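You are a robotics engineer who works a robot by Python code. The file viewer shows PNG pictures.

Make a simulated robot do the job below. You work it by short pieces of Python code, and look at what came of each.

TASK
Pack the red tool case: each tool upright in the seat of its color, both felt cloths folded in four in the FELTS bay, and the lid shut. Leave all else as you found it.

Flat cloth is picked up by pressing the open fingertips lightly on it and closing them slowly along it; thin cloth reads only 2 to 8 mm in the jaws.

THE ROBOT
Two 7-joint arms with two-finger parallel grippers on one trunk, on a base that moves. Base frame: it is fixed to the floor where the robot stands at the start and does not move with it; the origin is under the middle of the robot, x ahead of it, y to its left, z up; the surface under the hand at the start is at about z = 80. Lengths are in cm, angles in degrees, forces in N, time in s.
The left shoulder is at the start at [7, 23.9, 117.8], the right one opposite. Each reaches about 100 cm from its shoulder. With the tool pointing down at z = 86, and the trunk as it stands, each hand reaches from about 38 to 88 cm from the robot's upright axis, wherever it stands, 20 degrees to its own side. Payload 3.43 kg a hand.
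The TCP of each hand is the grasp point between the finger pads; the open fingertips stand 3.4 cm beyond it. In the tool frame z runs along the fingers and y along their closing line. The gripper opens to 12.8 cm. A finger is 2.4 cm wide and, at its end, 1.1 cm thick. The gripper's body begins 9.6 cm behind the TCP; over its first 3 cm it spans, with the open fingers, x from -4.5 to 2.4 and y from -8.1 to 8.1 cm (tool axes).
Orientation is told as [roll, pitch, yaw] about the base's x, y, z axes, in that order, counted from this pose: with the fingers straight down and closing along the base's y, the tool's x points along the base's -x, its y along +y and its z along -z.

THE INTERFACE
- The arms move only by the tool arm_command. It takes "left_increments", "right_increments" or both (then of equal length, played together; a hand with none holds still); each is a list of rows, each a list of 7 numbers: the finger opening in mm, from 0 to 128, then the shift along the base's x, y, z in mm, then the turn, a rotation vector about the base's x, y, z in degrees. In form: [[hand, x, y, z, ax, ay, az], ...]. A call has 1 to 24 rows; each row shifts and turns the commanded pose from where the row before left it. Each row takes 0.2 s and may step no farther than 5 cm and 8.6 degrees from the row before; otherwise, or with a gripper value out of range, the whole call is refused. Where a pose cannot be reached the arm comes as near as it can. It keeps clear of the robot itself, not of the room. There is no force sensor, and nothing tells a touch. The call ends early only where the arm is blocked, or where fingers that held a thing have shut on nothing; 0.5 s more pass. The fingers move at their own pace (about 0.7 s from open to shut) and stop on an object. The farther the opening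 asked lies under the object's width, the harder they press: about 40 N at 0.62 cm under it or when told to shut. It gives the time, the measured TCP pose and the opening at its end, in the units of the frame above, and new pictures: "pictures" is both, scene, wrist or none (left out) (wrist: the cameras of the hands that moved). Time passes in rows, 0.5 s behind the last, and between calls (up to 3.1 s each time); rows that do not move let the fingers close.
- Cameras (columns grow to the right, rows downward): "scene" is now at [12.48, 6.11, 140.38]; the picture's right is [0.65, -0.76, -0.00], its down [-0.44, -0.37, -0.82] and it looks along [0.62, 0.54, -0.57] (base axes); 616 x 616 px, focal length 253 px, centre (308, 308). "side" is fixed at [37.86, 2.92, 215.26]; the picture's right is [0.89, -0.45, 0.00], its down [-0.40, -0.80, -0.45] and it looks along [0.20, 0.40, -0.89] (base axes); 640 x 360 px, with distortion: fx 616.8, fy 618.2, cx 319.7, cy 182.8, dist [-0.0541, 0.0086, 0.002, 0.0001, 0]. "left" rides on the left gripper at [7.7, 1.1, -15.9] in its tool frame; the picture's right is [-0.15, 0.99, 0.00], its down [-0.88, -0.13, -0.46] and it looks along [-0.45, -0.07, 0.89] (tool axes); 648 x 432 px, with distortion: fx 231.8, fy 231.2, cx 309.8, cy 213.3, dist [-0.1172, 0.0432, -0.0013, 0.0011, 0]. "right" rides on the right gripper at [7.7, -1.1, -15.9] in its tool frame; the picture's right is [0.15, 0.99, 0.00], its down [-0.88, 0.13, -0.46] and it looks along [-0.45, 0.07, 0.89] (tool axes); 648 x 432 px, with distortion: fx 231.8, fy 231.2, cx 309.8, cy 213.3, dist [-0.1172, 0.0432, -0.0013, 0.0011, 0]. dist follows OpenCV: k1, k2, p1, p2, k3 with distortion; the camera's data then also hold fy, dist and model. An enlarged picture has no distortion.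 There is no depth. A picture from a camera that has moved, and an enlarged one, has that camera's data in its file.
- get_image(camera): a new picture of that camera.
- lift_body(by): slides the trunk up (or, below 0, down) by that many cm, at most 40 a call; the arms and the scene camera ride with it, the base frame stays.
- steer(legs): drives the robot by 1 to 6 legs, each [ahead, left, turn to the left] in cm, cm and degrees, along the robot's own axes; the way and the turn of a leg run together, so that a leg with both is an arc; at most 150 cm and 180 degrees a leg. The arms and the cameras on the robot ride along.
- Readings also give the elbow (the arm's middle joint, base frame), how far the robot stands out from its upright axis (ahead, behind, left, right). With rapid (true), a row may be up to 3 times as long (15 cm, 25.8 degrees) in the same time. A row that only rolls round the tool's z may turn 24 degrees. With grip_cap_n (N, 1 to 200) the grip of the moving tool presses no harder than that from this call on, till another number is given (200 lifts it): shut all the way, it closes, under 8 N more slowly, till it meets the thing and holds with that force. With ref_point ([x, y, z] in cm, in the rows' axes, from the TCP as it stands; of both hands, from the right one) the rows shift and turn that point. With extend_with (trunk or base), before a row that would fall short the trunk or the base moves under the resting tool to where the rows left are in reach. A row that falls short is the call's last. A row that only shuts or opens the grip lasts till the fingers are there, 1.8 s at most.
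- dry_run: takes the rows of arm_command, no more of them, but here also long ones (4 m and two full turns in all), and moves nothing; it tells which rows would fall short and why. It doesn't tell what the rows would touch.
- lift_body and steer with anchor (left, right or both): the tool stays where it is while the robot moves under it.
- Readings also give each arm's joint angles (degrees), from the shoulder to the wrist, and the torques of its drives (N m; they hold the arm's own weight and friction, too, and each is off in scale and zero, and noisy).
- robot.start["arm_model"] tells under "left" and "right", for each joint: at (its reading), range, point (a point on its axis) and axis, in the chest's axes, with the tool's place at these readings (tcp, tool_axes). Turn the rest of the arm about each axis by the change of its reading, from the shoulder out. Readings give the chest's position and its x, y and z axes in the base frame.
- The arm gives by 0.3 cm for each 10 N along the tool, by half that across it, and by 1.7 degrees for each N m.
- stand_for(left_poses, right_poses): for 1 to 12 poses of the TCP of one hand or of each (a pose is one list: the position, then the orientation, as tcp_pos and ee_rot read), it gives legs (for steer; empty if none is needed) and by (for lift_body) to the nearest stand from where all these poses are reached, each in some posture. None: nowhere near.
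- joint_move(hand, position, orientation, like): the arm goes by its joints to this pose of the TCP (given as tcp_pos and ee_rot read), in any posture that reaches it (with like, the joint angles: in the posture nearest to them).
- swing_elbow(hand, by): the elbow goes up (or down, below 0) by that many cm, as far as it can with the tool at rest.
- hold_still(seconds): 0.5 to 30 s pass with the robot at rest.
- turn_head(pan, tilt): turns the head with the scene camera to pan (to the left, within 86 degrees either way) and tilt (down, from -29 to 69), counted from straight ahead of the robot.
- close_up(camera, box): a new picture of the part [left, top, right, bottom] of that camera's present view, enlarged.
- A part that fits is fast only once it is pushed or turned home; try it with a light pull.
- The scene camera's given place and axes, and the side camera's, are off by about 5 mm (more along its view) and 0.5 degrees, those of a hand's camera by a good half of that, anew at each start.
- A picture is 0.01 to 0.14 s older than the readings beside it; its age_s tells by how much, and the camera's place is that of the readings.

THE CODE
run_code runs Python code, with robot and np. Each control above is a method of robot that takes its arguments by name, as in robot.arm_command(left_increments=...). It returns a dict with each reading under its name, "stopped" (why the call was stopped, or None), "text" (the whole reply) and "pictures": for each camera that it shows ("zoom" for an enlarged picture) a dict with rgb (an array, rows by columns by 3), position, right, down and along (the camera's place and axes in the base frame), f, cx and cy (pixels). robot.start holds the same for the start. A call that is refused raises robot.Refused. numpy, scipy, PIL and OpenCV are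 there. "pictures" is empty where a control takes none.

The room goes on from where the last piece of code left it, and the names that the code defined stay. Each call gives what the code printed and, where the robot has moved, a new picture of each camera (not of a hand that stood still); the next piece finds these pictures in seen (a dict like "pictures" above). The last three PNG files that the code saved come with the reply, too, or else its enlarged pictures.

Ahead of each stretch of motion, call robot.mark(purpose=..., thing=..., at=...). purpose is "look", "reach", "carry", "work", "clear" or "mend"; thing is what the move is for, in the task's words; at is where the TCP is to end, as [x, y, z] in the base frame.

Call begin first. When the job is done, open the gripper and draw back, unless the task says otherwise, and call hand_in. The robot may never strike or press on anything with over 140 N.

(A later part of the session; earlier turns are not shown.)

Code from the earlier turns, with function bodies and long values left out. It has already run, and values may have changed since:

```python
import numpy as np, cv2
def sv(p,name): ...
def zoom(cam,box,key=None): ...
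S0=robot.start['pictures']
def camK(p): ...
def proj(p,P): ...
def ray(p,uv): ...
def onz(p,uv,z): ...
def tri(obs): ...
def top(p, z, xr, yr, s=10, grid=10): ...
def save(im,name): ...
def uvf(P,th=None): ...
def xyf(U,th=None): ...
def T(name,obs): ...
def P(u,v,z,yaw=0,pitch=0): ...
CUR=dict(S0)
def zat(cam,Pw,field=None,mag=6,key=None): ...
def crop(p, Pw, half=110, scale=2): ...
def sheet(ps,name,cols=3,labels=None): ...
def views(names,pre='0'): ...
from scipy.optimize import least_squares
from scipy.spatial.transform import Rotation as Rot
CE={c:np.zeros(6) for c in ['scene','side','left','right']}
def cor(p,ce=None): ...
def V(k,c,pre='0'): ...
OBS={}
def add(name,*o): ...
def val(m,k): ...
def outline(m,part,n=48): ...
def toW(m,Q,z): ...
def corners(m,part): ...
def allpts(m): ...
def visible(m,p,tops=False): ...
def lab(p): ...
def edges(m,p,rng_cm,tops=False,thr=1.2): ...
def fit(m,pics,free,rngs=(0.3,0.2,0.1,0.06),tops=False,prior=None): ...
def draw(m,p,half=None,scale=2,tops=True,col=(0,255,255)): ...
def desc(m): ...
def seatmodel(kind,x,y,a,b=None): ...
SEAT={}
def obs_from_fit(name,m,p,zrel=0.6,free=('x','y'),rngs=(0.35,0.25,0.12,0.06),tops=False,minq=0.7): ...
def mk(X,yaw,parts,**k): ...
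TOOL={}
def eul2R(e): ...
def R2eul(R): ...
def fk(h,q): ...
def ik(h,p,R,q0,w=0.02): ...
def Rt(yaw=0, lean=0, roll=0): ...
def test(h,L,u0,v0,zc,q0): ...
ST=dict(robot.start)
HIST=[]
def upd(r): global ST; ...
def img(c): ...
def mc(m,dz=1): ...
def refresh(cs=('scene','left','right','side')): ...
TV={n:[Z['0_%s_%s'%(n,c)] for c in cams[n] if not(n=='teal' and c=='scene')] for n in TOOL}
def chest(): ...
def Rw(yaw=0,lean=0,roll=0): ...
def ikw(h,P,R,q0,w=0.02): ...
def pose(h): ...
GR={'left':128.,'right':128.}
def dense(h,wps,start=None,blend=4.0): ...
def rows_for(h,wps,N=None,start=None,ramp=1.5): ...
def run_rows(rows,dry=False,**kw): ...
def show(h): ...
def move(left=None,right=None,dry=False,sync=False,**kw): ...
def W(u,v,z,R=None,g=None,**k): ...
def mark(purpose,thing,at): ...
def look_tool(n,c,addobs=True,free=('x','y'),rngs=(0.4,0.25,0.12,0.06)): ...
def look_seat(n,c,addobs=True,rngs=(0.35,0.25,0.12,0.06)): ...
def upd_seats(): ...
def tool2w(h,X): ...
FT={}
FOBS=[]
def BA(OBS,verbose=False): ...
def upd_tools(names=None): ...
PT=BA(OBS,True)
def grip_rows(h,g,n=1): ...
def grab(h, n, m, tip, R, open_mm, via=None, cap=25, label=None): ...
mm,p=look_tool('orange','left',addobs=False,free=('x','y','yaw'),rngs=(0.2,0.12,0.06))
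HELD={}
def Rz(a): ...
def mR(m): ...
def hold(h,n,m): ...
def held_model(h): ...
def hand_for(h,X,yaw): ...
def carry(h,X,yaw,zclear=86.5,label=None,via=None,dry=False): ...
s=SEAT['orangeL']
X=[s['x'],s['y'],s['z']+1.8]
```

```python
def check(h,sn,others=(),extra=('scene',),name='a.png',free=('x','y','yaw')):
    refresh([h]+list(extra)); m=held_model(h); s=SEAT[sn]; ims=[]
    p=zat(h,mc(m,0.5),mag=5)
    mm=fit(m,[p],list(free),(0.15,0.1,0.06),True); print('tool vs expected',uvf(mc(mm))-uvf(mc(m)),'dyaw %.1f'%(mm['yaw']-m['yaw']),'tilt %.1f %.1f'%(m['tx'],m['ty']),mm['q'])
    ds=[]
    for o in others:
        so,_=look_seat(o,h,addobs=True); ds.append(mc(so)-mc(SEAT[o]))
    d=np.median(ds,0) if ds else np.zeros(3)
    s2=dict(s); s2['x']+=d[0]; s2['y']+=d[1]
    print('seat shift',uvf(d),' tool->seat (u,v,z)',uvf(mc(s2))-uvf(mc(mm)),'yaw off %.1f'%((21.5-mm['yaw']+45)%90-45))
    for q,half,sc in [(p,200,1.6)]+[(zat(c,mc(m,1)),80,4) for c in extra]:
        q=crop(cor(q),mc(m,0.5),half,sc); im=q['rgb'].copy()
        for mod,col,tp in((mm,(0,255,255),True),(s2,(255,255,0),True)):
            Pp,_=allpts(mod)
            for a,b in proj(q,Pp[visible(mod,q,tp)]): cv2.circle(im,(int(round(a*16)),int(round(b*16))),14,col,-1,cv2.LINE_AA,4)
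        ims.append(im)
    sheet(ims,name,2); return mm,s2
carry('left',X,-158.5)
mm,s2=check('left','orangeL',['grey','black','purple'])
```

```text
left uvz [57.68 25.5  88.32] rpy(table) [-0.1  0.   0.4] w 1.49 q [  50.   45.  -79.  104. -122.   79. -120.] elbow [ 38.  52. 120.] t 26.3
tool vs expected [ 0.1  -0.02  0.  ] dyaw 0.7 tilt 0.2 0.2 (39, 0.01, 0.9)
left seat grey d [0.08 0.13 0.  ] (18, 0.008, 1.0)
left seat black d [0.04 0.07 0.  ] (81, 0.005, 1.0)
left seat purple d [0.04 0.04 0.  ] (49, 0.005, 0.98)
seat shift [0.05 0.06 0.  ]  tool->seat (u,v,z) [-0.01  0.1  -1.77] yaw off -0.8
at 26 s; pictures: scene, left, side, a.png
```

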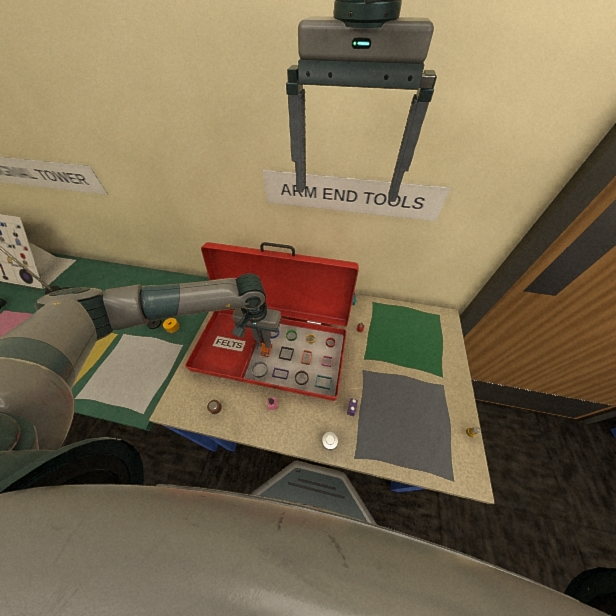

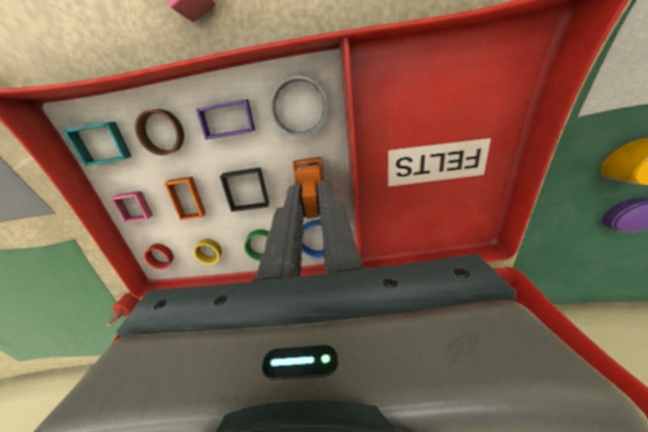

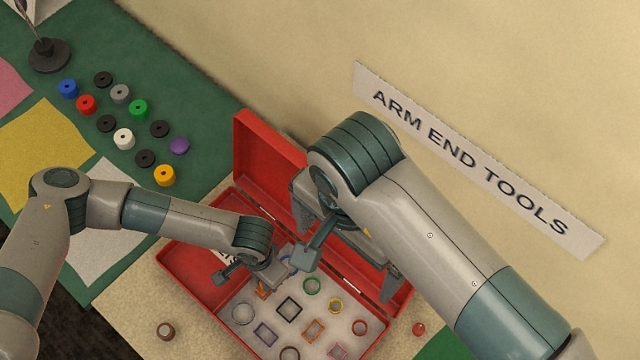

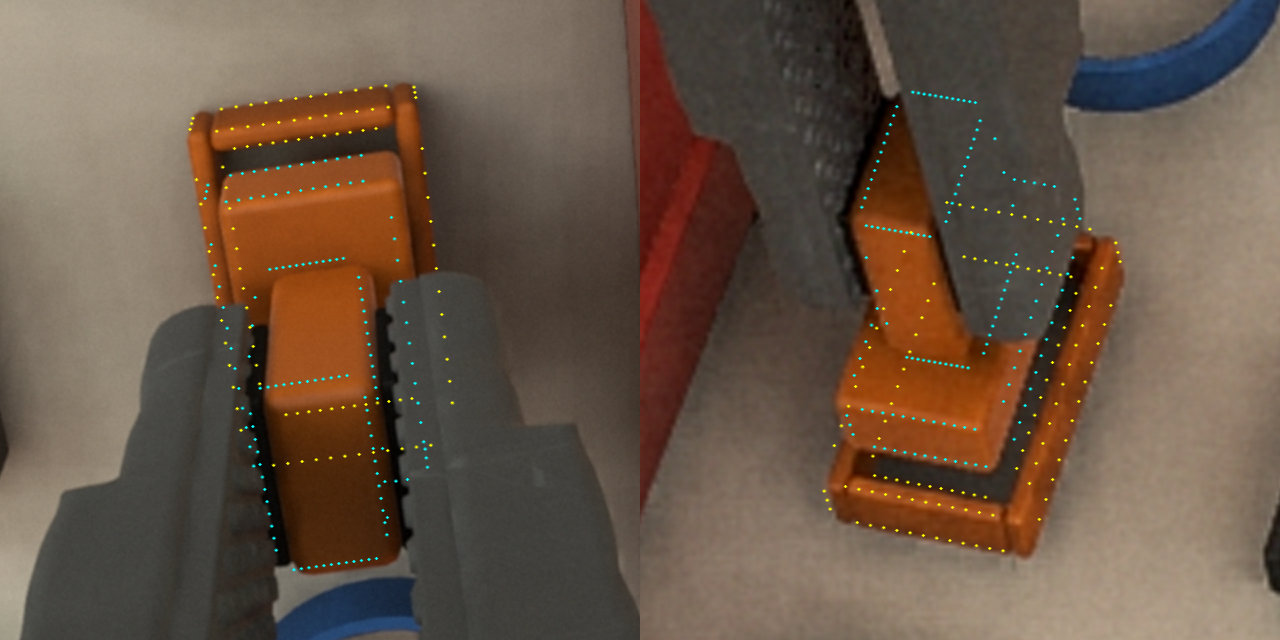

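```python
r=robot.get_image(camera='left'); print(r.keys(), r['text'])
CT={}
for h in('left','right'):
    K,d,R,C=camK(S0[h]); p=np.array(robot.start[h+'_tcp_pos']); Rh=eul2R(robot.start[h+'_ee_rot'])
    CT[h]=(Rh.T@(C-p),R@Rh); print(h,CT[h])
def pose_cam(h,pic=None):
    K,d,R,C=camK(pic or CUR[h]); Rh=R.T@CT[h][1]; return C-Rh@CT[h][0],Rh
print(uvf(pose_cam('left')[0]),R2eul(pose_cam('left')[1]),uvf(pose('left')[0]),R2eul(pose('left')[1]))
print(uvf(pose_cam('left',seen['left'])[0]),uvf(pose_cam('left',TV['orange'][-1])[0]),R2eul(pose_cam('left',TV['orange'][-1])[1]))
```

```text
dict_keys(['stopped', 'text', 'taken', 'pictures']) taken
left (array([  7.62,   1.2 , -15.9 ]), array([[-0.15,  0.99,  0.  ],
       [-0.88, -0.13, -0.46],
       [-0.45, -0.07,  0.89]]))
right (array([  7.75,  -1.21, -15.95]), array([[ 0.14,  0.99,  0.  ],
       [-0.88,  0.13, -0.46],
       [-0.45,  0.06,  0.89]]))
[57.7  25.48 88.32] [-0.06  0.03 21.92] [57.68 25.5  88.32] [-0.1  0.  21.9]
[57.7  25.48 88.32] [37.19 41.3  86.03] [ 0.06  0.29 99.  ]
at 26 s; pictures: none, as the robot has not moved
```

```python
ps={}
for n,o in OBS.items():
    for p,uv in o:
        if p['cam'] in('left','right'): ps[(p['cam'],)+tuple(np.round(p['position'],2))]=p
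ps['g']=TV['orange'][-1]
for k,p in ps.items():
    h=p['cam']; K,d,R,C=camK(p)
    for Hh in [robot.start]+HIST:
        if h+'_tcp_pos' in Hh:
            pp=np.array(Hh[h+'_tcp_pos']); Rh=eul2R(Hh[h+'_ee_rot']); t=Rh.T@(C-pp)
            if np.linalg.norm(t-CT[h][0])<0.6: print(h,Hh['t'],t,np.degrees(Rot.from_matrix(CT[h][1].T@R@Rh).as_rotvec()))
print(HIST[-2]['text'])
```

```text
right 0.0 [  7.75  -1.21 -15.95] [-0. -0.  0.]
left 0.0 [  7.62   1.2  -15.9 ] [ 0. -0.  0.]
right 3.4 [  7.69  -1.1  -15.91] [-0.06 -0.05 -0.01]
right 4.7 [  7.75  -1.23 -15.94] [ 0.04 -0.05  0.09]
right 7.3 [  7.79  -1.21 -15.98] [ 0.04 -0.06  0.09]
right 18.5 [  7.76  -1.21 -15.94] [ 0.04 -0.06  0.09]
right 22.6 [  7.76  -1.22 -15.94] [ 0.04 -0.06  0.09]
right 26.3 [  7.76  -1.21 -15.94] [ 0.04 -0.06  0.09]
left 3.4 [  7.49   1.35 -15.78] [-0.06 -0.06 -0.02]
left 4.7 [  7.59   1.17 -15.9 ] [ 0.04 -0.06 -0.02]
left 18.5 [  7.66   1.05 -15.91] [-0.01 -0.09  0.06]
left 26.3 [  7.59   1.16 -15.9 ] [ 0.04 -0.03  0.02]
left 22.6 [  7.66   1.05 -15.89] [-0.04 -0.09  0.  ]
t: 22.6
left_tcp_pos: [19.3, 52.09, 86.05]
left_ee_rot: [0.1, 0.2, 99.0]
left_gripper_width: 1.49
left_joint angles: [23.2, 73.6, -72.8, 123.6, -134.1, 62.5, -44.1]
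left_joint torques: [5.24, 16.31, 5.17, 3.41, -0.12, -0.15, -0.16]
left_elbow: [-5.4, 67.3, 127.4]
right_tcp_pos: [52.1, 25.54, 142.98]
right_ee_rot: [-0.1, 0.1, 21.5]
right_gripper_width: 12.81
right_joint angles: [119.0, 10.6, -88.3, 91.0, -61.3, 96.2, -97.7]
right_joint torques: [29.98, 2.31, 9.47, -2.97, 0.06, -0.14, 0.05]
right_elbow: [56.9, -7.9, 161.6]
left joints allow a turn about the tool's z of: [130.0, -280.0]
trunk travel left (down, up): [-88.9, 5.1]
robot x, y, heading: [5.39, 2.57, 21.6]
stands out: [57.0, 30.0, 72.0, 34.0]
chest position: [5.53, 2.94, 140.8]
chest axes: [[0.9305, 0.3662, -0.0031], [-0.3663, 0.9305, -0.0018], [0.0023, 0.0028, 1.0]]
head pan, tilt: [12.1, 52.0]
at 26 s; pictures: none, as the robot has not moved
```

```python
for h,sg in(('left',1),('right',-1)):
    Rn=CT[h][1]@Rot.from_rotvec(np.radians([0.02,-0.05,0.03])).as_matrix()
    CT[h]=(np.array([7.7,1.1*sg,-15.9]),Rn)
def img(c):
    r=robot.get_image(camera=c); p=r['pictures'][c]; p['cam']=c; p['t']=ST['t']; CUR[c]=p; return p
def pose(h):
    if CUR[h].get('t')!=ST['t']: img(h)
    return pose_cam(h)
FOBS=[]
for h,sgn,sx,uv in [('left',-1,1,(316,155)),('left',-1,-1,(394,412)),('left',1,1,(238,157)),('left',1,-1,(238,437)),('right',-1,1,(307,78)),('right',-1,-1,(309,372)),('right',1,1,(312,93)),('right',1,-1,(226,370))]:
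    q=FT[h,sgn]; K,d,R,C=camK(q); _,v=ray(q,uv); p,Rt_=pose_cam(h,q)
    FOBS.append((list(CE).index(h),R@Rt_,Rt_.T@(C-p),R@v,sx,sgn))
for o in('teal','brown','orangeR','pink','red','yellow'): look_seat(o,'left')
PT=BA(OBS,True); upd_seats(); upd_tools()
gp=TV['orange'][-1]; m=dict(TOOL['orange']); m['z']=80.0
mg=fit(m,[gp],['x','y','yaw'],(0.25,0.12,0.06),True)
def hold(h,n,m,pic=None):
    p,R=pose_cam(h,pic) if pic else pose(h)
    HELD[h]=dict(n=n,t=R.T@(np.array([m['x'],m['y'],m['z']])-p),R=R.T@mR(m)); TOOL[n]['moved']=True
    print('in hand',HELD[h]['t'])
hold('left','orange',mg,gp)
mm,s2=check('left','orangeL',['black','purple'])
```

```text
left seat teal d [ 0.02 -0.02  0.  ] (49, 0.012, 1.0)
left seat brown d [0.05 0.1  0.  ] (37, 0.009, 0.97)
left seat orangeR d [0.04 0.03 0.  ] (70, 0.009, 1.0)
left seat pink d [0.05 0.   0.  ] (78, 0.003, 1.0)
left seat red d [0.03 0.08 0.  ] (27, 0.006, 1.0)
left seat yellow d [-0.01  0.09  0.  ] (19, 0.006, 1.0)
seat_blue [65.19 25.44 81.13] [0.07, 0.04, 0.08, 0.03, 0.02, 0.03, 0.07, 0.1]
seat_green [65.2  18.34 81.11] [0.06, 0.03, 0.02, 0.05, 0.04]
seat_yellow [65.2  11.23 81.13] [0.05, 0.03, 0.01, 0.02, 0.06, 0.04]
seat_red [65.21  4.11 81.1 ] [0.07, 0.02, 0.01, 0.03, 0.01, 0.06, 0.04, 0.05, 0.08, 0.05]
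seat_orangeL [57.8  25.44 81.15] [0.04, 0.04, 0.05, 0.0, 0.04, 0.06, 0.03, 0.06]
seat_black [57.8  18.33 81.16] [0.05, 0.04, 0.05, 0.01, 0.08, 0.05, 0.07, 0.03]
seat_orangeR [57.81 11.22 81.16] [0.06, 0.05, 0.06, 0.04, 0.02, 0.02, 0.07, 0.02, 0.04]
seat_pink [57.81  4.11 81.15] [0.04, 0.06, 0.07, 0.05, 0.01, 0.04, 0.08, 0.02, 0.05]
seat_grey [50.38 25.44 81.08] [0.07, 0.04, 0.1, 0.01, 0.01, 0.08, 0.02, 0.06]
seat_purple [50.38 18.33 81.15] [0.07, 0.04, 0.06, 0.01, 0.02, 0.08, 0.01, 0.02]
seat_brown [50.39 11.22 81.1 ] [0.06, 0.04, 0.03, 0.01, 0.08, 0.02, 0.03]
seat_teal [50.39  4.12 81.17] [0.08, 0.04, 0.1, 0.02, 0.07, 0.03, 0.01, 0.05, 0.05]
tool_pink [40.39 18.   82.01] [0.06, 0.05, 0.05, 0.01, 0.08, 0.02]
tool_silver [34.07 -0.5  81.97] [0.06, 0.05, 0.05, 0.01, 0.07, 0.01]
tool_purple [44.36 -5.68 82.02] [0.06, 0.04, 0.04, 0.02, 0.08, 0.03]
tool_yellow [ 44.6  -39.74  82.02] [0.05, 0.05, 0.06, 0.02, 0.08]
tool_red [73.48 -5.77 82.04] [0.04, 0.02, 0.01, 0.02, 0.05]
tool_teal [86.45 -1.26 82.02] [0.01, 0.01]
tool_brown [36.01 34.89 82.  ] [0.05, 0.02, 0.02, 0.06, 0.02, 0.02, 0.04]
tool_orange [37.09 41.42 82.05] [0.03, 0.01, 0.03, 0.06, 0.02, 0.02]
scene [ 12.5   6.1 140.4] [-0.02  0.   -0.01  0.    0.01 -0.  ]
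right [ 44.3   3.  135.9] [ 0.   -0.01  0.01  0.03  0.01  0.03]
left [ 34.2  61.6 135. ] [ 0.01 -0.03 -0.01 -0.06  0.03 -0.02]
side [ 37.9   2.9 215.3] [-0. -0. -0. -0. -0. -0.]
scene [ 16.8   9.  145.9] [-0.    0.    0.01  0.   -0.    0.01]
right [ 45.4  21.5 144. ] [0.   0.01 0.01 0.05 0.01 0.03]
scene [ 16.6   9.1 160.9] [ 0.02 -0.01  0.01 -0.   -0.01 -0.  ]
right [ 45.3  21.6 158.9] [-0.02  0.03  0.02  0.02  0.03 -0.04]
left [ 14.5  72.5 143. ] [-0.   -0.02 -0.02 -0.01 -0.   -0.04]
left [ 36.8  43.1 104.2] [-0.01  0.    0.01 -0.05 -0.03 -0.  ]
left [ 19.5  44.2 109.9] [-0.01  0.02  0.   -0.    0.    0.03]
scene [-0.22 -0.02  0.32 -0.02  0.12  1.14] +- [0.07 0.07 0.06 0.09 0.11 0.12]
side [-0.07 -0.24 -0.07 -0.26 -0.05 -0.74] +- [0.18 0.16 0.09 0.4  0.41 0.21]
left [-0.14 -0.   -0.01 -0.05 -0.22 -0.38] +- [0.08 0.07 0.06 0.03 0.06 0.14]
right [ 0.1   0.12 -0.18 -0.02  0.18  0.51] +- [0.08 0.07 0.06 0.03 0.05 0.14]
finger [-0.04  0.08 -0.05]
in hand [-0.06 -0.02  6.04]
tool vs expected [ 0.01 -0.    0.  ] dyaw -0.4 tilt 0.1 0.3 (60, 0.008, 0.95)
left seat black d [0.03 0.04 0.  ] (85, 0.004, 1.0)
left seat purple d [0.03 0.03 0.  ] (55, 0.008, 0.96)
seat shift [0.03 0.03 0.  ]  tool->seat (u,v,z) [-0.04 -0.06 -1.74] yaw off 0.3
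at 26 s; pictures: a.png
```

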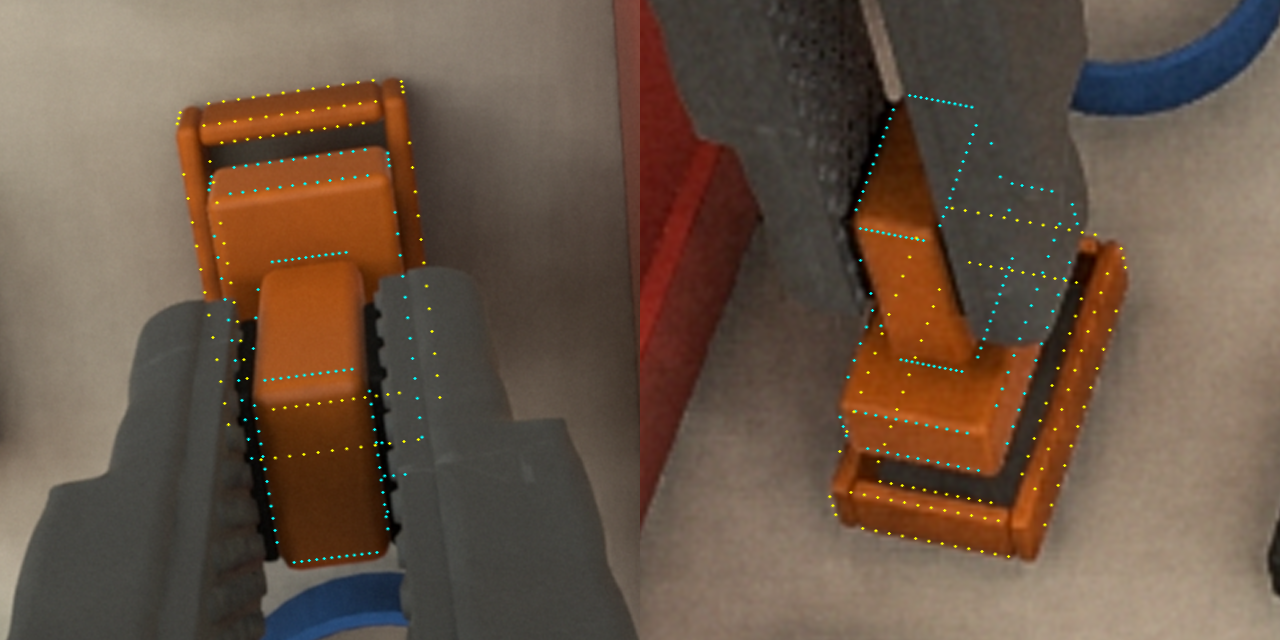

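```python
def insert(h,mm,s2,dyaw=0,dz=0.0):
    p,R=pose(h); d=mc(s2)-mc(mm); d[2]+=dz
    R1=Rz(dyaw)@R; c=np.array([mm['x'],mm['y'],mm['z']]); P1=c+d+Rz(dyaw)@(p-c)
    mark('carry',HELD[h]['n']+' tool',P1)
    a=[GR[h],*(np.array([P1[0]-p[0],P1[1]-p[1],-0.15])*10),0,0,float(dyaw)]
    rest=(P1[2]-p[2]+0.15)*10
    rows=[a]+[[GR[h],0,0,rest*f,0,0,0] for f in(0.1,0.25,0.3,0.25,0.1)]
    run_rows({h:[[float(x) for x in r] for r in rows]})
    p2,R2=pose(h); print('reached - aimed',uvf(p2)-uvf(P1))
insert('left',mm,s2)
mm,s2=check('left','orangeL',['black','purple'])
```

```text
left uvz [57.74 25.52 86.57] rpy(table) [-0.1  0.   0.4] w 1.49 q [  48.   44.  -79.  102. -123.   78. -121.] elbow [ 38.  52. 119.] t 27.9
reached - aimed [-0.01  0.01 -0.02]
tool vs expected [ 0.02 -0.    0.  ] dyaw -0.4 tilt 0.1 0.2 (46, 0.008, 0.93)
left seat black d [0.03 0.04 0.  ] (82, 0.006, 1.0)
left seat purple d [0.03 0.02 0.  ] (40, 0.006, 0.95)
seat shift [0.03 0.03 0.  ]  tool->seat (u,v,z) [ 0.02 -0.02  0.02] yaw off 0.2
at 28 s; pictures: scene, left, side, a.png
```

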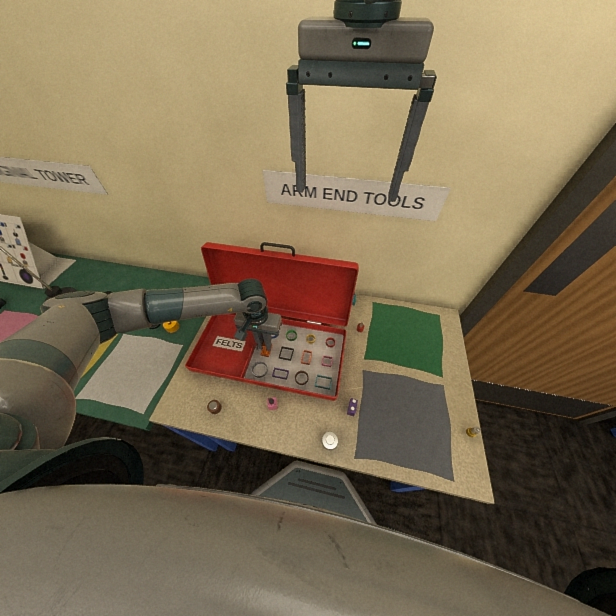

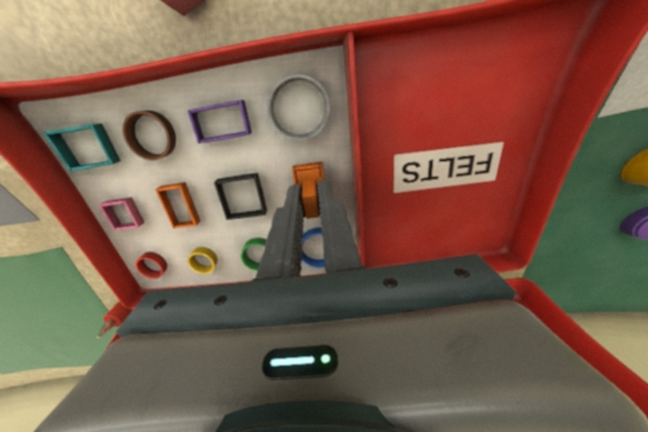

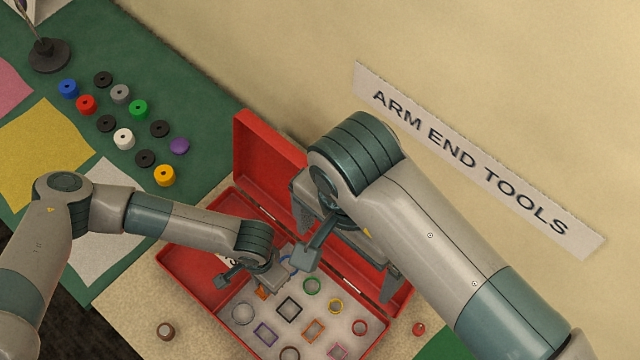

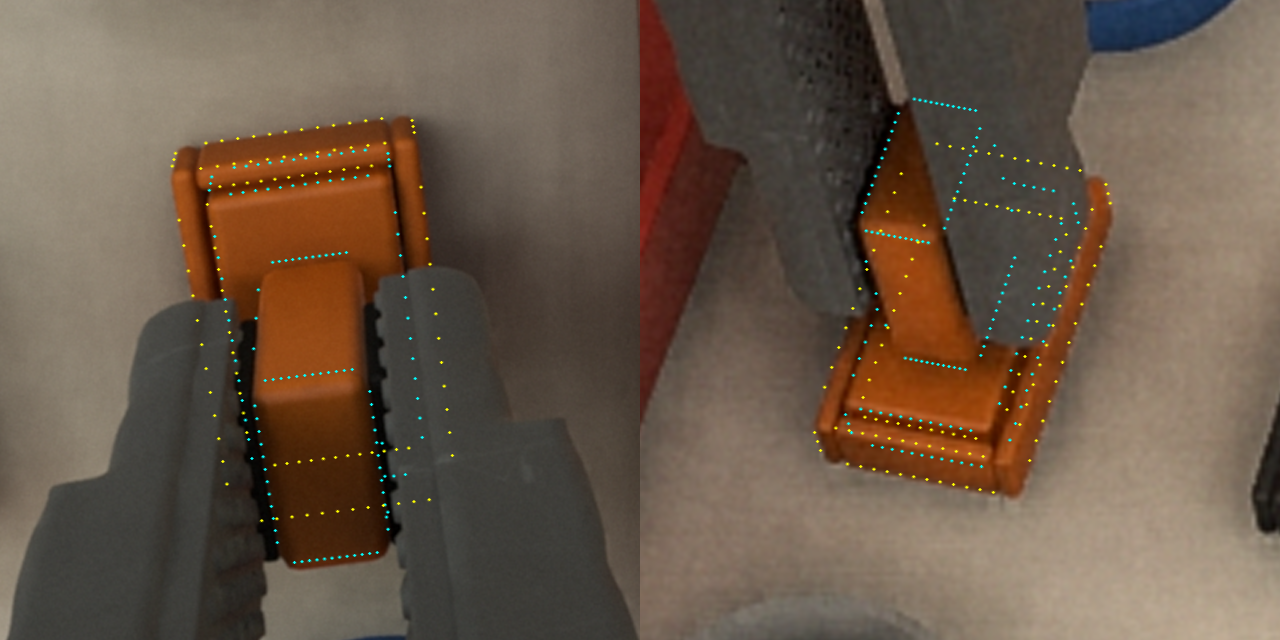

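```python
def release(h,up=6.0,extra=9,label=None,g2=None):
    p,R=pose(h); n=HELD[h]['n']; TOOL[n].update({k:v for k,v in held_model(h).items() if k in('x','y','z','yaw')})
    g=ST[h+'_gripper_width']*10+extra; P1=p+[0,0,up]
    mark('clear',label or n+' tool',P1); GR[h]=g
    rows=grip_rows(h,g)+rows_for(h,[dict(p=P1,g=g,v=2.5)]); del HELD[h]
    return run_rows({h:rows})
def after_grab(h,n,free=('x','y'),name='a.png'):
    refresh([h]); m=TOOL[n]; p=zat(h,mc(m,1.5),mag=5)
    mm=fit(m,[p],list(free),(0.25,0.12,0.06),True); print(n,'moved by',uvf(mc(mm))-uvf(mc(m)),'dyaw %.1f'%(mm['yaw']-m['yaw']),mm['q'])
    hold(h,n,mm); sheet([draw(mm,p,half=200,scale=1.6)],name); return mm
release('left')
m=TOOL['brown']; U=uvf(mc(m))
grab('left','brown',m,1.5,Rw(0),54,via=[W(U[0]+2,U[1]-1,92.5,Rw(0),54,v=4.5,b=3)])
mm=after_grab('left','brown')
```

```text
left uvz [57.81 25.53 92.54] rpy(table) [-0.1  0.   0.4] w 2.39 q [  52.   46.  -78.  108. -119.   83. -119.] elbow [ 39.  53. 122.] t 29.6
Traceback (most recent call last):
  File "code33", line 14, in <module>
    grab('left','brown',m,1.5,Rw(0),54,via=[W(U[0]+2,U[1]-1,92.5,Rw(0),54,v=4.5,b=3)])
                                            ~^^^^^^^^^^^^^^^^^^^^^^^^^^^^^^^^^^^^^^^
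TypeError: W() got multiple values for argument 'v'
at 30 s; pictures: scene, left, side
```

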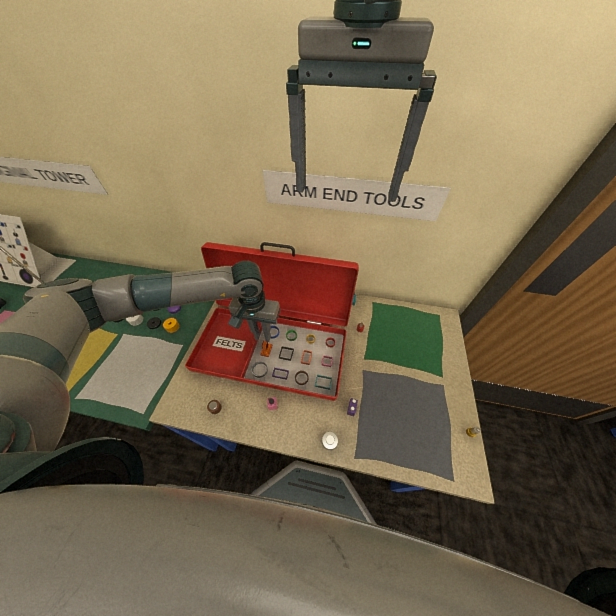

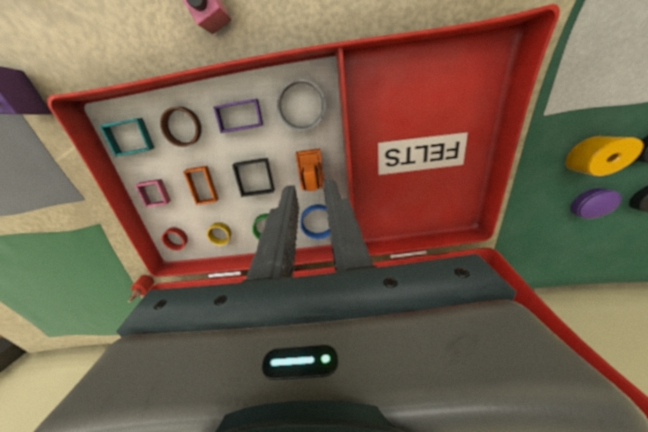

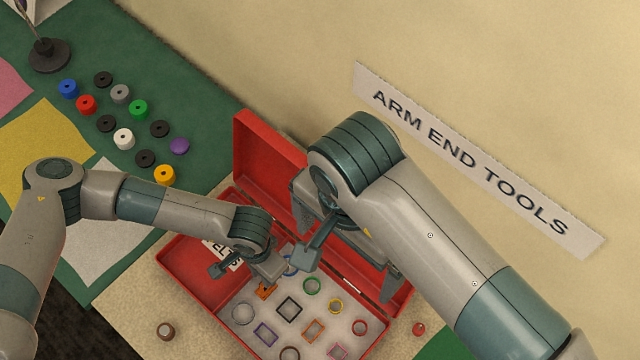

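```python
def W(u_,v_,z_,R=None,g=None,**k): return dict(p=xyf([u_,v_,z_]),R=R,g=g,**k)
def run_rows(rows,dry=False,guard=True,**kw):
    N=max(len(v) for v in rows.values())
    for h,v in rows.items(): v+= [[v[-1][0],0,0,0,0,0,0]]*(N-len(v))
    if dry or guard:
        k=int(np.ceil(N/24)); a={}
        for h,v in rows.items():
            a[h+'_increments']=[[float(v[min(i+k,N)-1][0]),*map(float,np.sum([x[1:4] for x in v[i:i+k]],0)),*map(float,np.degrees(np.prod([Rot.from_rotvec(np.radians(x[4:7])) for x in v[i:i+k]][::-1]).as_rotvec() if k>1 else np.radians(v[i][4:7])))] for i in range(0,N,k)] if k==1 else [[float(v[min(i+k,N)-1][0]),*map(float,np.sum([x[1:4] for x in v[i:i+k]],0)),*map(float,np.sum([x[4:7] for x in v[i:i+k]],0))] for i in range(0,N,k)]
        tx=robot.dry_run(**a)['text']
        if dry: print('dry',N,'rows:',tx); return
        if 'every row is in reach' not in tx: raise RuntimeError('not moved: '+tx)
    nc=int(np.ceil(N/24)); step=int(np.ceil(N/nc))
    for i in range(0,N,step):
        r=upd(robot.arm_command(**{h+'_increments':[[float(x) for x in q] for q in v[i:i+step]] for h,v in rows.items()},**kw))
        for h,v in rows.items(): GR[h]=v[min(i+step,N)-1][0]
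        if r['stopped'] or 'short' in r['text']: print(r['text']); raise RuntimeError('stopped')
    for h in rows: show(h)
    return r
m=TOOL['brown']; U=uvf(mc(m))
grab('left','brown',m,1.5,Rw(0),54,via=[W(U[0]+2,U[1]-1,92.0,Rw(0),54,v=4.5,b=3)])
mm=after_grab('left','brown',name='b.png')
def to_seat(h,sn,yaw,**k):
    s=SEAT[sn]; return carry(h,[s['x'],s['y'],s['z']+1.8],yaw,**k)
if 3.0<ST['left_gripper_width']<3.8:
    to_seat('left','brown',mm['yaw'])
    mm,s2=check('left','brown',['teal','purple'],free=('x','y'))
```

```text
left uvz [35.92 34.94 84.93] rpy(table) [-0.1  0.2 -0.2] w 3.46 q [  31.   67.  -85.  127. -141.   68. -110.] elbow [ 23.  62. 124.] t 33.4
brown moved by [0.01 0.03 0.  ] dyaw 0.0 (89, 0.009, 0.99)
in hand [-0.12 -0.01  4.93]
left uvz [50.33 11.13 87.25] rpy(table) [-0.  -0.1 -0.1] w 3.46 q [  45.   31.  -82.  111. -131.   88. -102.] elbow [ 41.  43. 114.] t 36.4
tool vs expected [-0.  0.  0.] dyaw 0.0 tilt 0.2 -0.1 (78, 0.009, 0.97)
left seat teal d [0.06 0.02 0.  ] (65, 0.005, 1.0)
left seat purple d [0.05 0.02 0.  ] (75, 0.003, 1.0)
seat shift [0.06 0.02 0.  ]  tool->seat (u,v,z) [-0.    0.12 -1.81] yaw off 21.5
at 36 s; pictures: scene, left, side, b.png, a.png
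```

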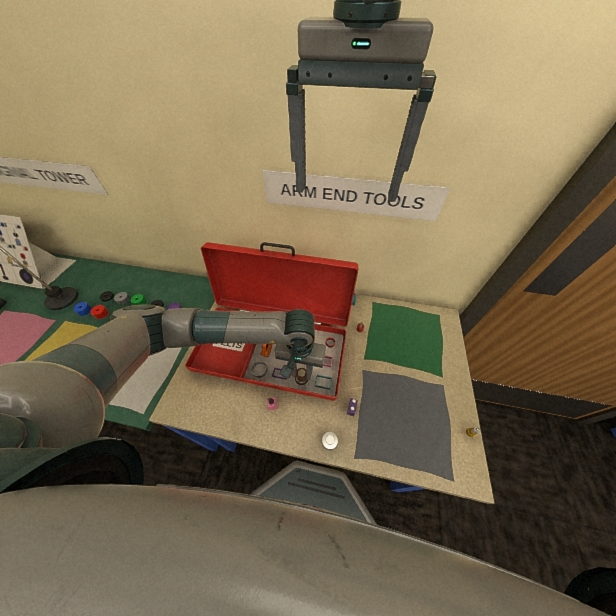

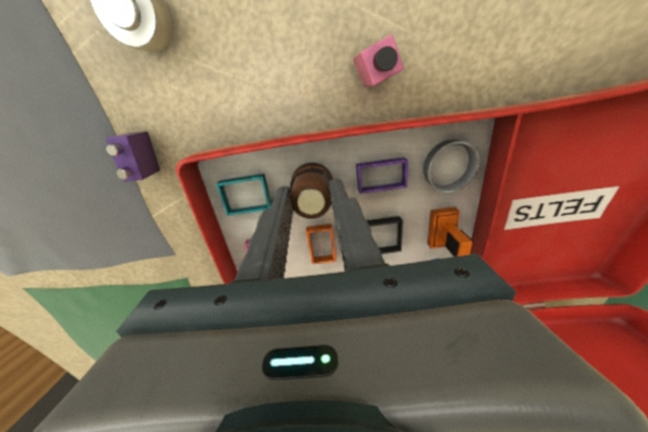

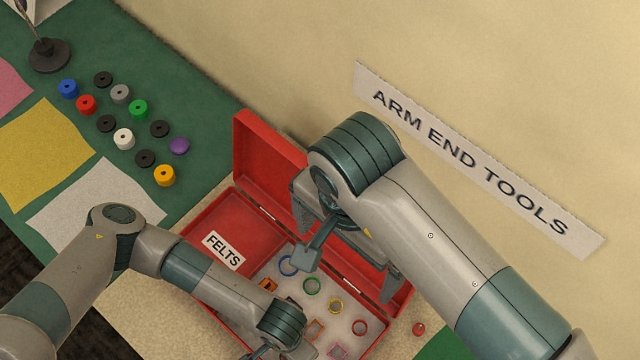

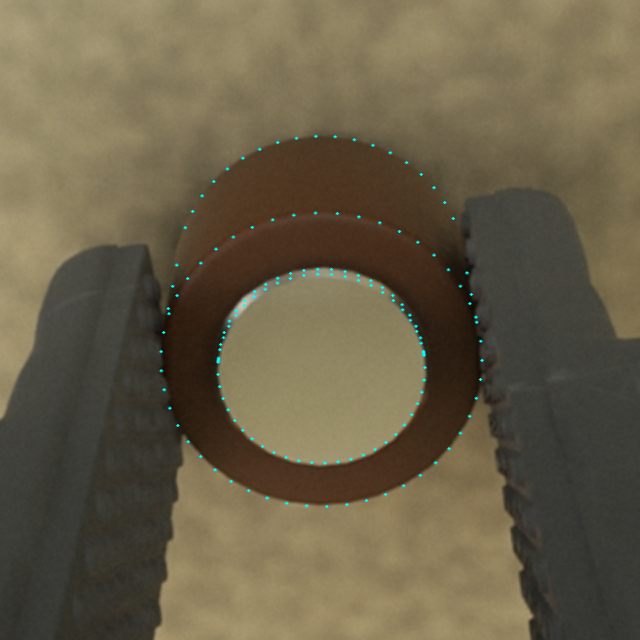

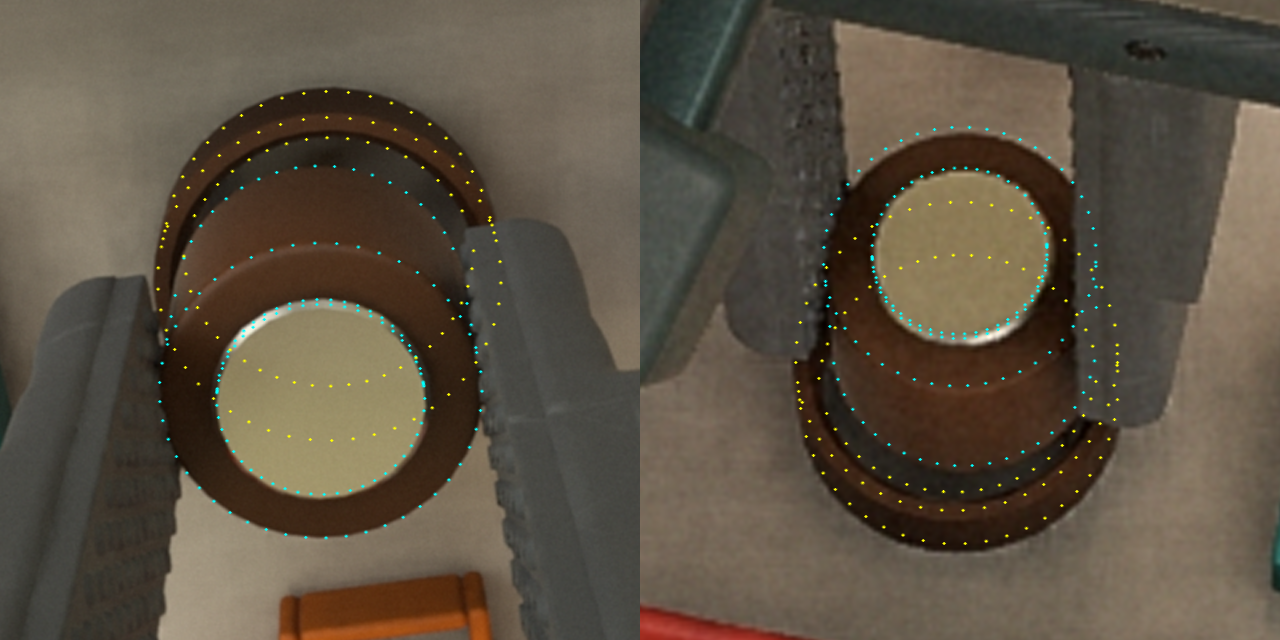

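```python
def insert(h,mm,s2,dyaw=0,dz=0.0):
    p,R=pose(h); d=mc(s2)-mc(mm); d[2]+=dz
    R1=Rz(dyaw)@R; c=np.array([mm['x'],mm['y'],mm['z']]); P1=c+d+Rz(dyaw)@(p-c)
    mark('carry',HELD[h]['n']+' tool',P1)
    a=[GR[h],*(np.array([P1[0]-p[0],P1[1]-p[1],-0.15])*10),0,0,float(dyaw)]
    rest=(P1[2]-p[2]+0.15)*10
    rows=[a]+[[GR[h],0,0,rest*f,0,0,0] for f in(0.1,0.25,0.3,0.25,0.1)]
    run_rows({h:rows})
    p2,R2=pose(h); e=uvf(p2)-uvf(P1); print('reached - aimed',e)
    m=held_model(h); q=zat(h,mc(m,1.5),mag=5); f=fit(m,[q],['x','y'],(0.15,0.1,0.06),True); sl=uvf(mc(f))-uvf(mc(m)); print('slip',sl,f['q'])
    sheet([draw(m,q,half=200,scale=1.4)],'c.png')
    if abs(e).max()>0.13 or abs(sl).max()>0.1 or not f['q'][2]>0.7: raise RuntimeError('look before letting go')
insert('left',mm,s2)
release('left')
m=TOOL['pink']; U=uvf(mc(m)); R=Rw(m['yaw']-21.5)
grab('left','pink',m,1.7,R,44,via=[W(U[0]+0.5,U[1],91.5,R,44,v=4.5,b=2.5)])
mm=after_grab('left','pink',('x','y','yaw'),name='b.png')
if 2.1<ST['left_gripper_width']<2.8:
    to_seat('left','pink',21.5,zclear=87)
    mm,s2=check('left','pink',['teal','orangeR'])
```

```text
left uvz [50.27 11.25 85.54] rpy(table) [-0.1 -0.  -0.2] w 3.46 q [  44.   30.  -83.  109. -132.   86. -103.] elbow [ 40.  43. 114.] t 37.8
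reached - aimed [-0.05 -0.    0.11]
slip [-0.01  0.    0.  ] (68, 0.01, 0.97)
left uvz [50.29 11.33 91.35] rpy(table) [-0.1  0.  -0.2] w 4.37 q [  48.   32.  -80.  116. -128.   93. -100.] elbow [ 41.  44. 116.] t 39.6
left uvz [40.38 17.95 85.12] rpy(table) [-0.  -0.1 20. ] w 2.5 q [  34.   42.  -82.  124. -141.   88.  -80.] elbow [ 32.  50. 113.] t 42.7
pink moved by [ 0.1  -0.02  0.  ] dyaw -0.0 (55, 0.009, 0.93)
in hand [-0.12 -0.01  5.11]
left uvz [57.77  4.18 87.45] rpy(table) [ 0.2 -0.1  0.1] w 2.5 q [  50.   19.  -81.   95. -128.   88. -107.] elbow [ 45.  35. 115.] t 46.0
tool vs expected [-0.01 -0.01  0.  ] dyaw -0.2 tilt 0.2 -0.1 (58, 0.011, 0.91)
left seat teal d [0.06 0.07 0.  ] (36, 0.005, 1.0)
left seat orangeR d [0.07 0.08 0.  ] (82, 0.005, 0.99)
seat shift [0.06 0.07 0.  ]  tool->seat (u,v,z) [-0.01  0.   -1.79] yaw off 0.2
at 46 s; pictures: scene, left, side, c.png, b.png, a.png
```

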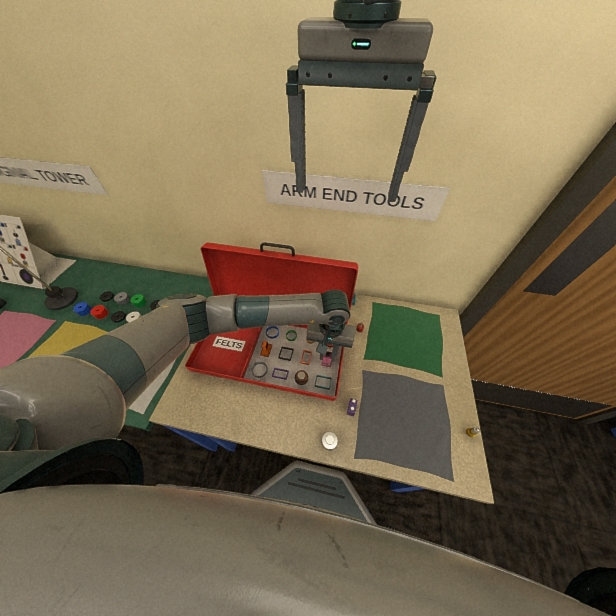

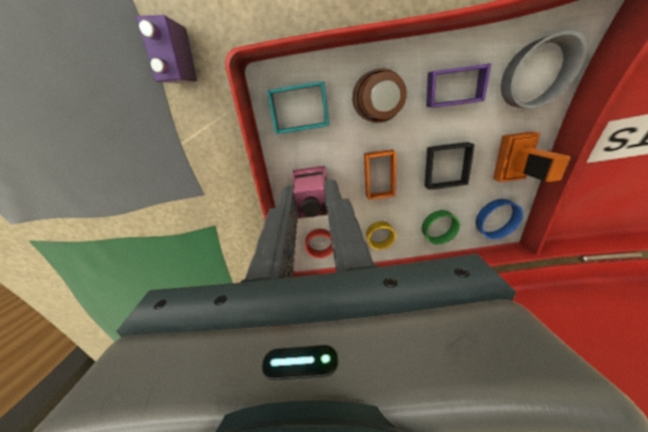

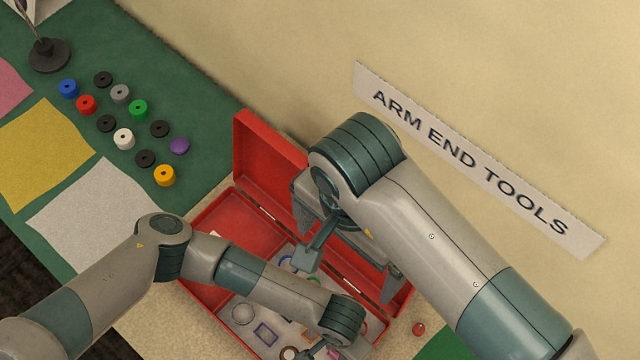

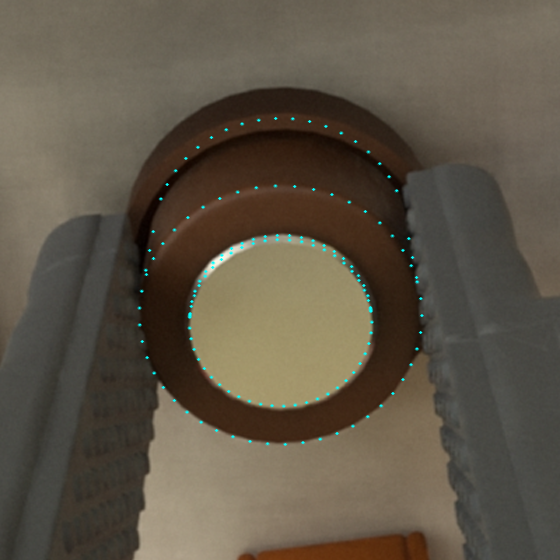

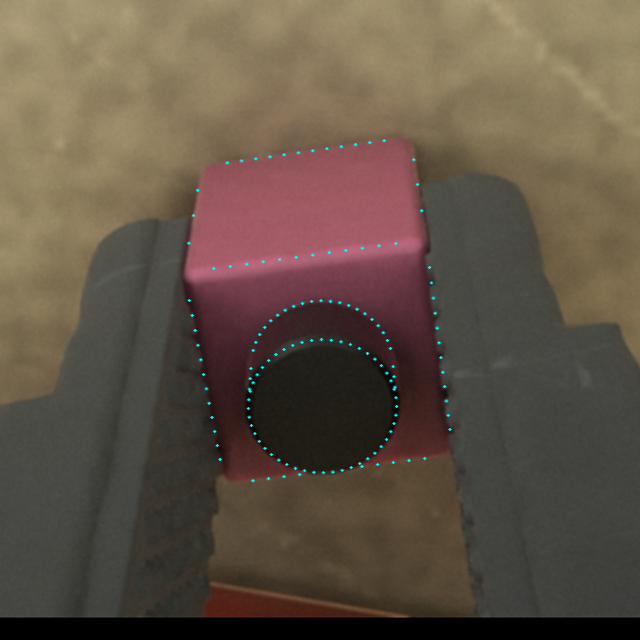

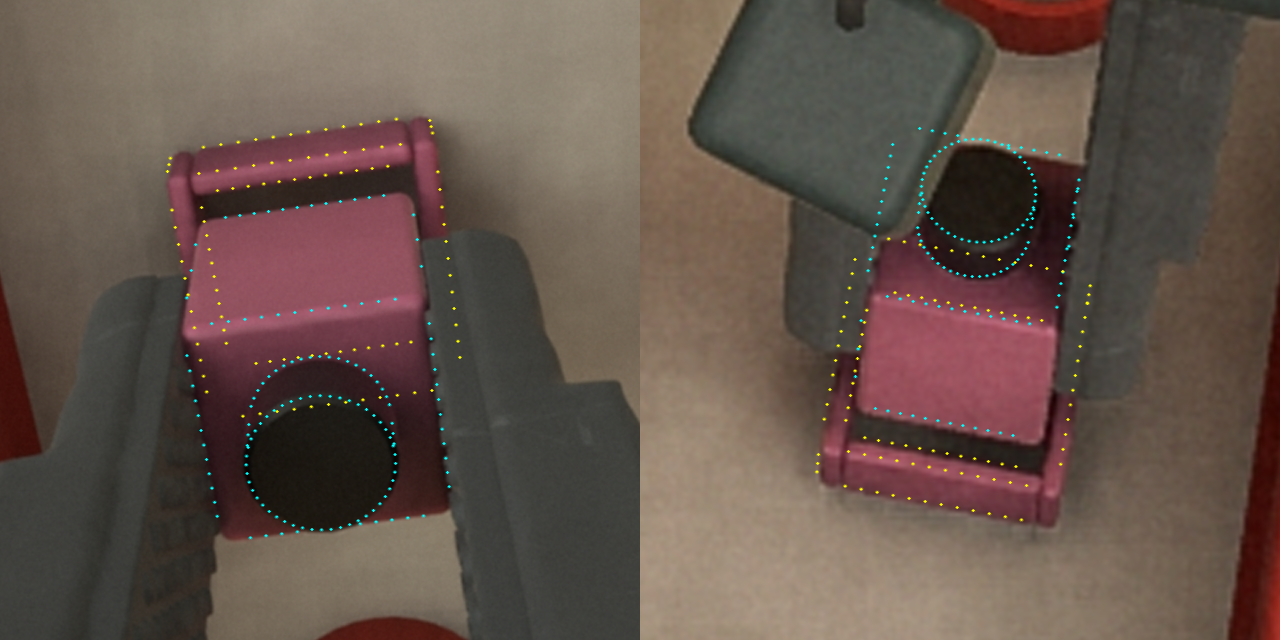

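```python
insert('left',mm,s2,dz=0.05)
release('left')
m=TOOL['purple']; U=uvf(mc(m)); R=Rw(m['yaw']-21.5)
grab('left','purple',m,1.55,R,40,via=[W(U[0]+0.5,U[1],91.5,R,40,v=4.5,b=2.5)])
mm=after_grab('left','purple',('x','y','yaw'),name='b.png')
if 1.8<ST['left_gripper_width']<2.4:
    to_seat('left','purple',111.5,zclear=86.8)
    mm,s2=check('left','purple',['black','orangeR','green'])
```

```text
left uvz [57.75  4.22 85.72] rpy(table) [ 0.2 -0.2  0.1] w 2.5 q [  49.   19.  -82.   93. -129.   86. -108.] elbow [ 45.  35. 114.] t 47.6
reached - aimed [-0.    0.04  0.01]
slip [ 0.01 -0.    0.  ] (56, 0.009, 0.89)
left uvz [57.76  4.28 91.72] rpy(table) [ 0.2 -0.2  0.1] w 3.4 q [  52.   20.  -79.   99. -126.   92. -105.] elbow [ 46.  36. 116.] t 49.4
left uvz [44.36 -5.75 85.03] rpy(table) [ 0.1  0.3 -5.8] w 2.1 q [  44.    9.  -89.  101. -136.   92.  -95.] elbow [ 42.  28. 110.] t 52.4
purple moved by [ 0.16 -0.12  0.  ] dyaw -0.6 (81, 0.01, 0.9)
in hand [-0.19 -0.04  5.01]
left uvz [50.33 17.99 87.32] rpy(table) [-0.   0.3 90.7] w 2.1 q [  34.   37.  -67.  114. -135.   92.  -23.] elbow [ 34.  48. 112.] t 57.5
tool vs expected [ 0.01 -0.01  0.  ] dyaw -0.9 tilt -0.1 -0.1 (61, 0.01, 0.87)
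left seat black d [ 0.01 -0.04  0.  ] (86, 0.004, 1.0)
left seat orangeR d [ 0.02 -0.04  0.  ] (62, 0.003, 1.0)
left seat green d [-0.02 -0.06  0.  ] (26, 0.008, 1.0)
seat shift [ 0.01 -0.04  0.  ]  tool->seat (u,v,z) [ 0.01  0.15 -1.75] yaw off 1.0
at 57 s; pictures: scene, left, side, c.png, b.png, a.png
```

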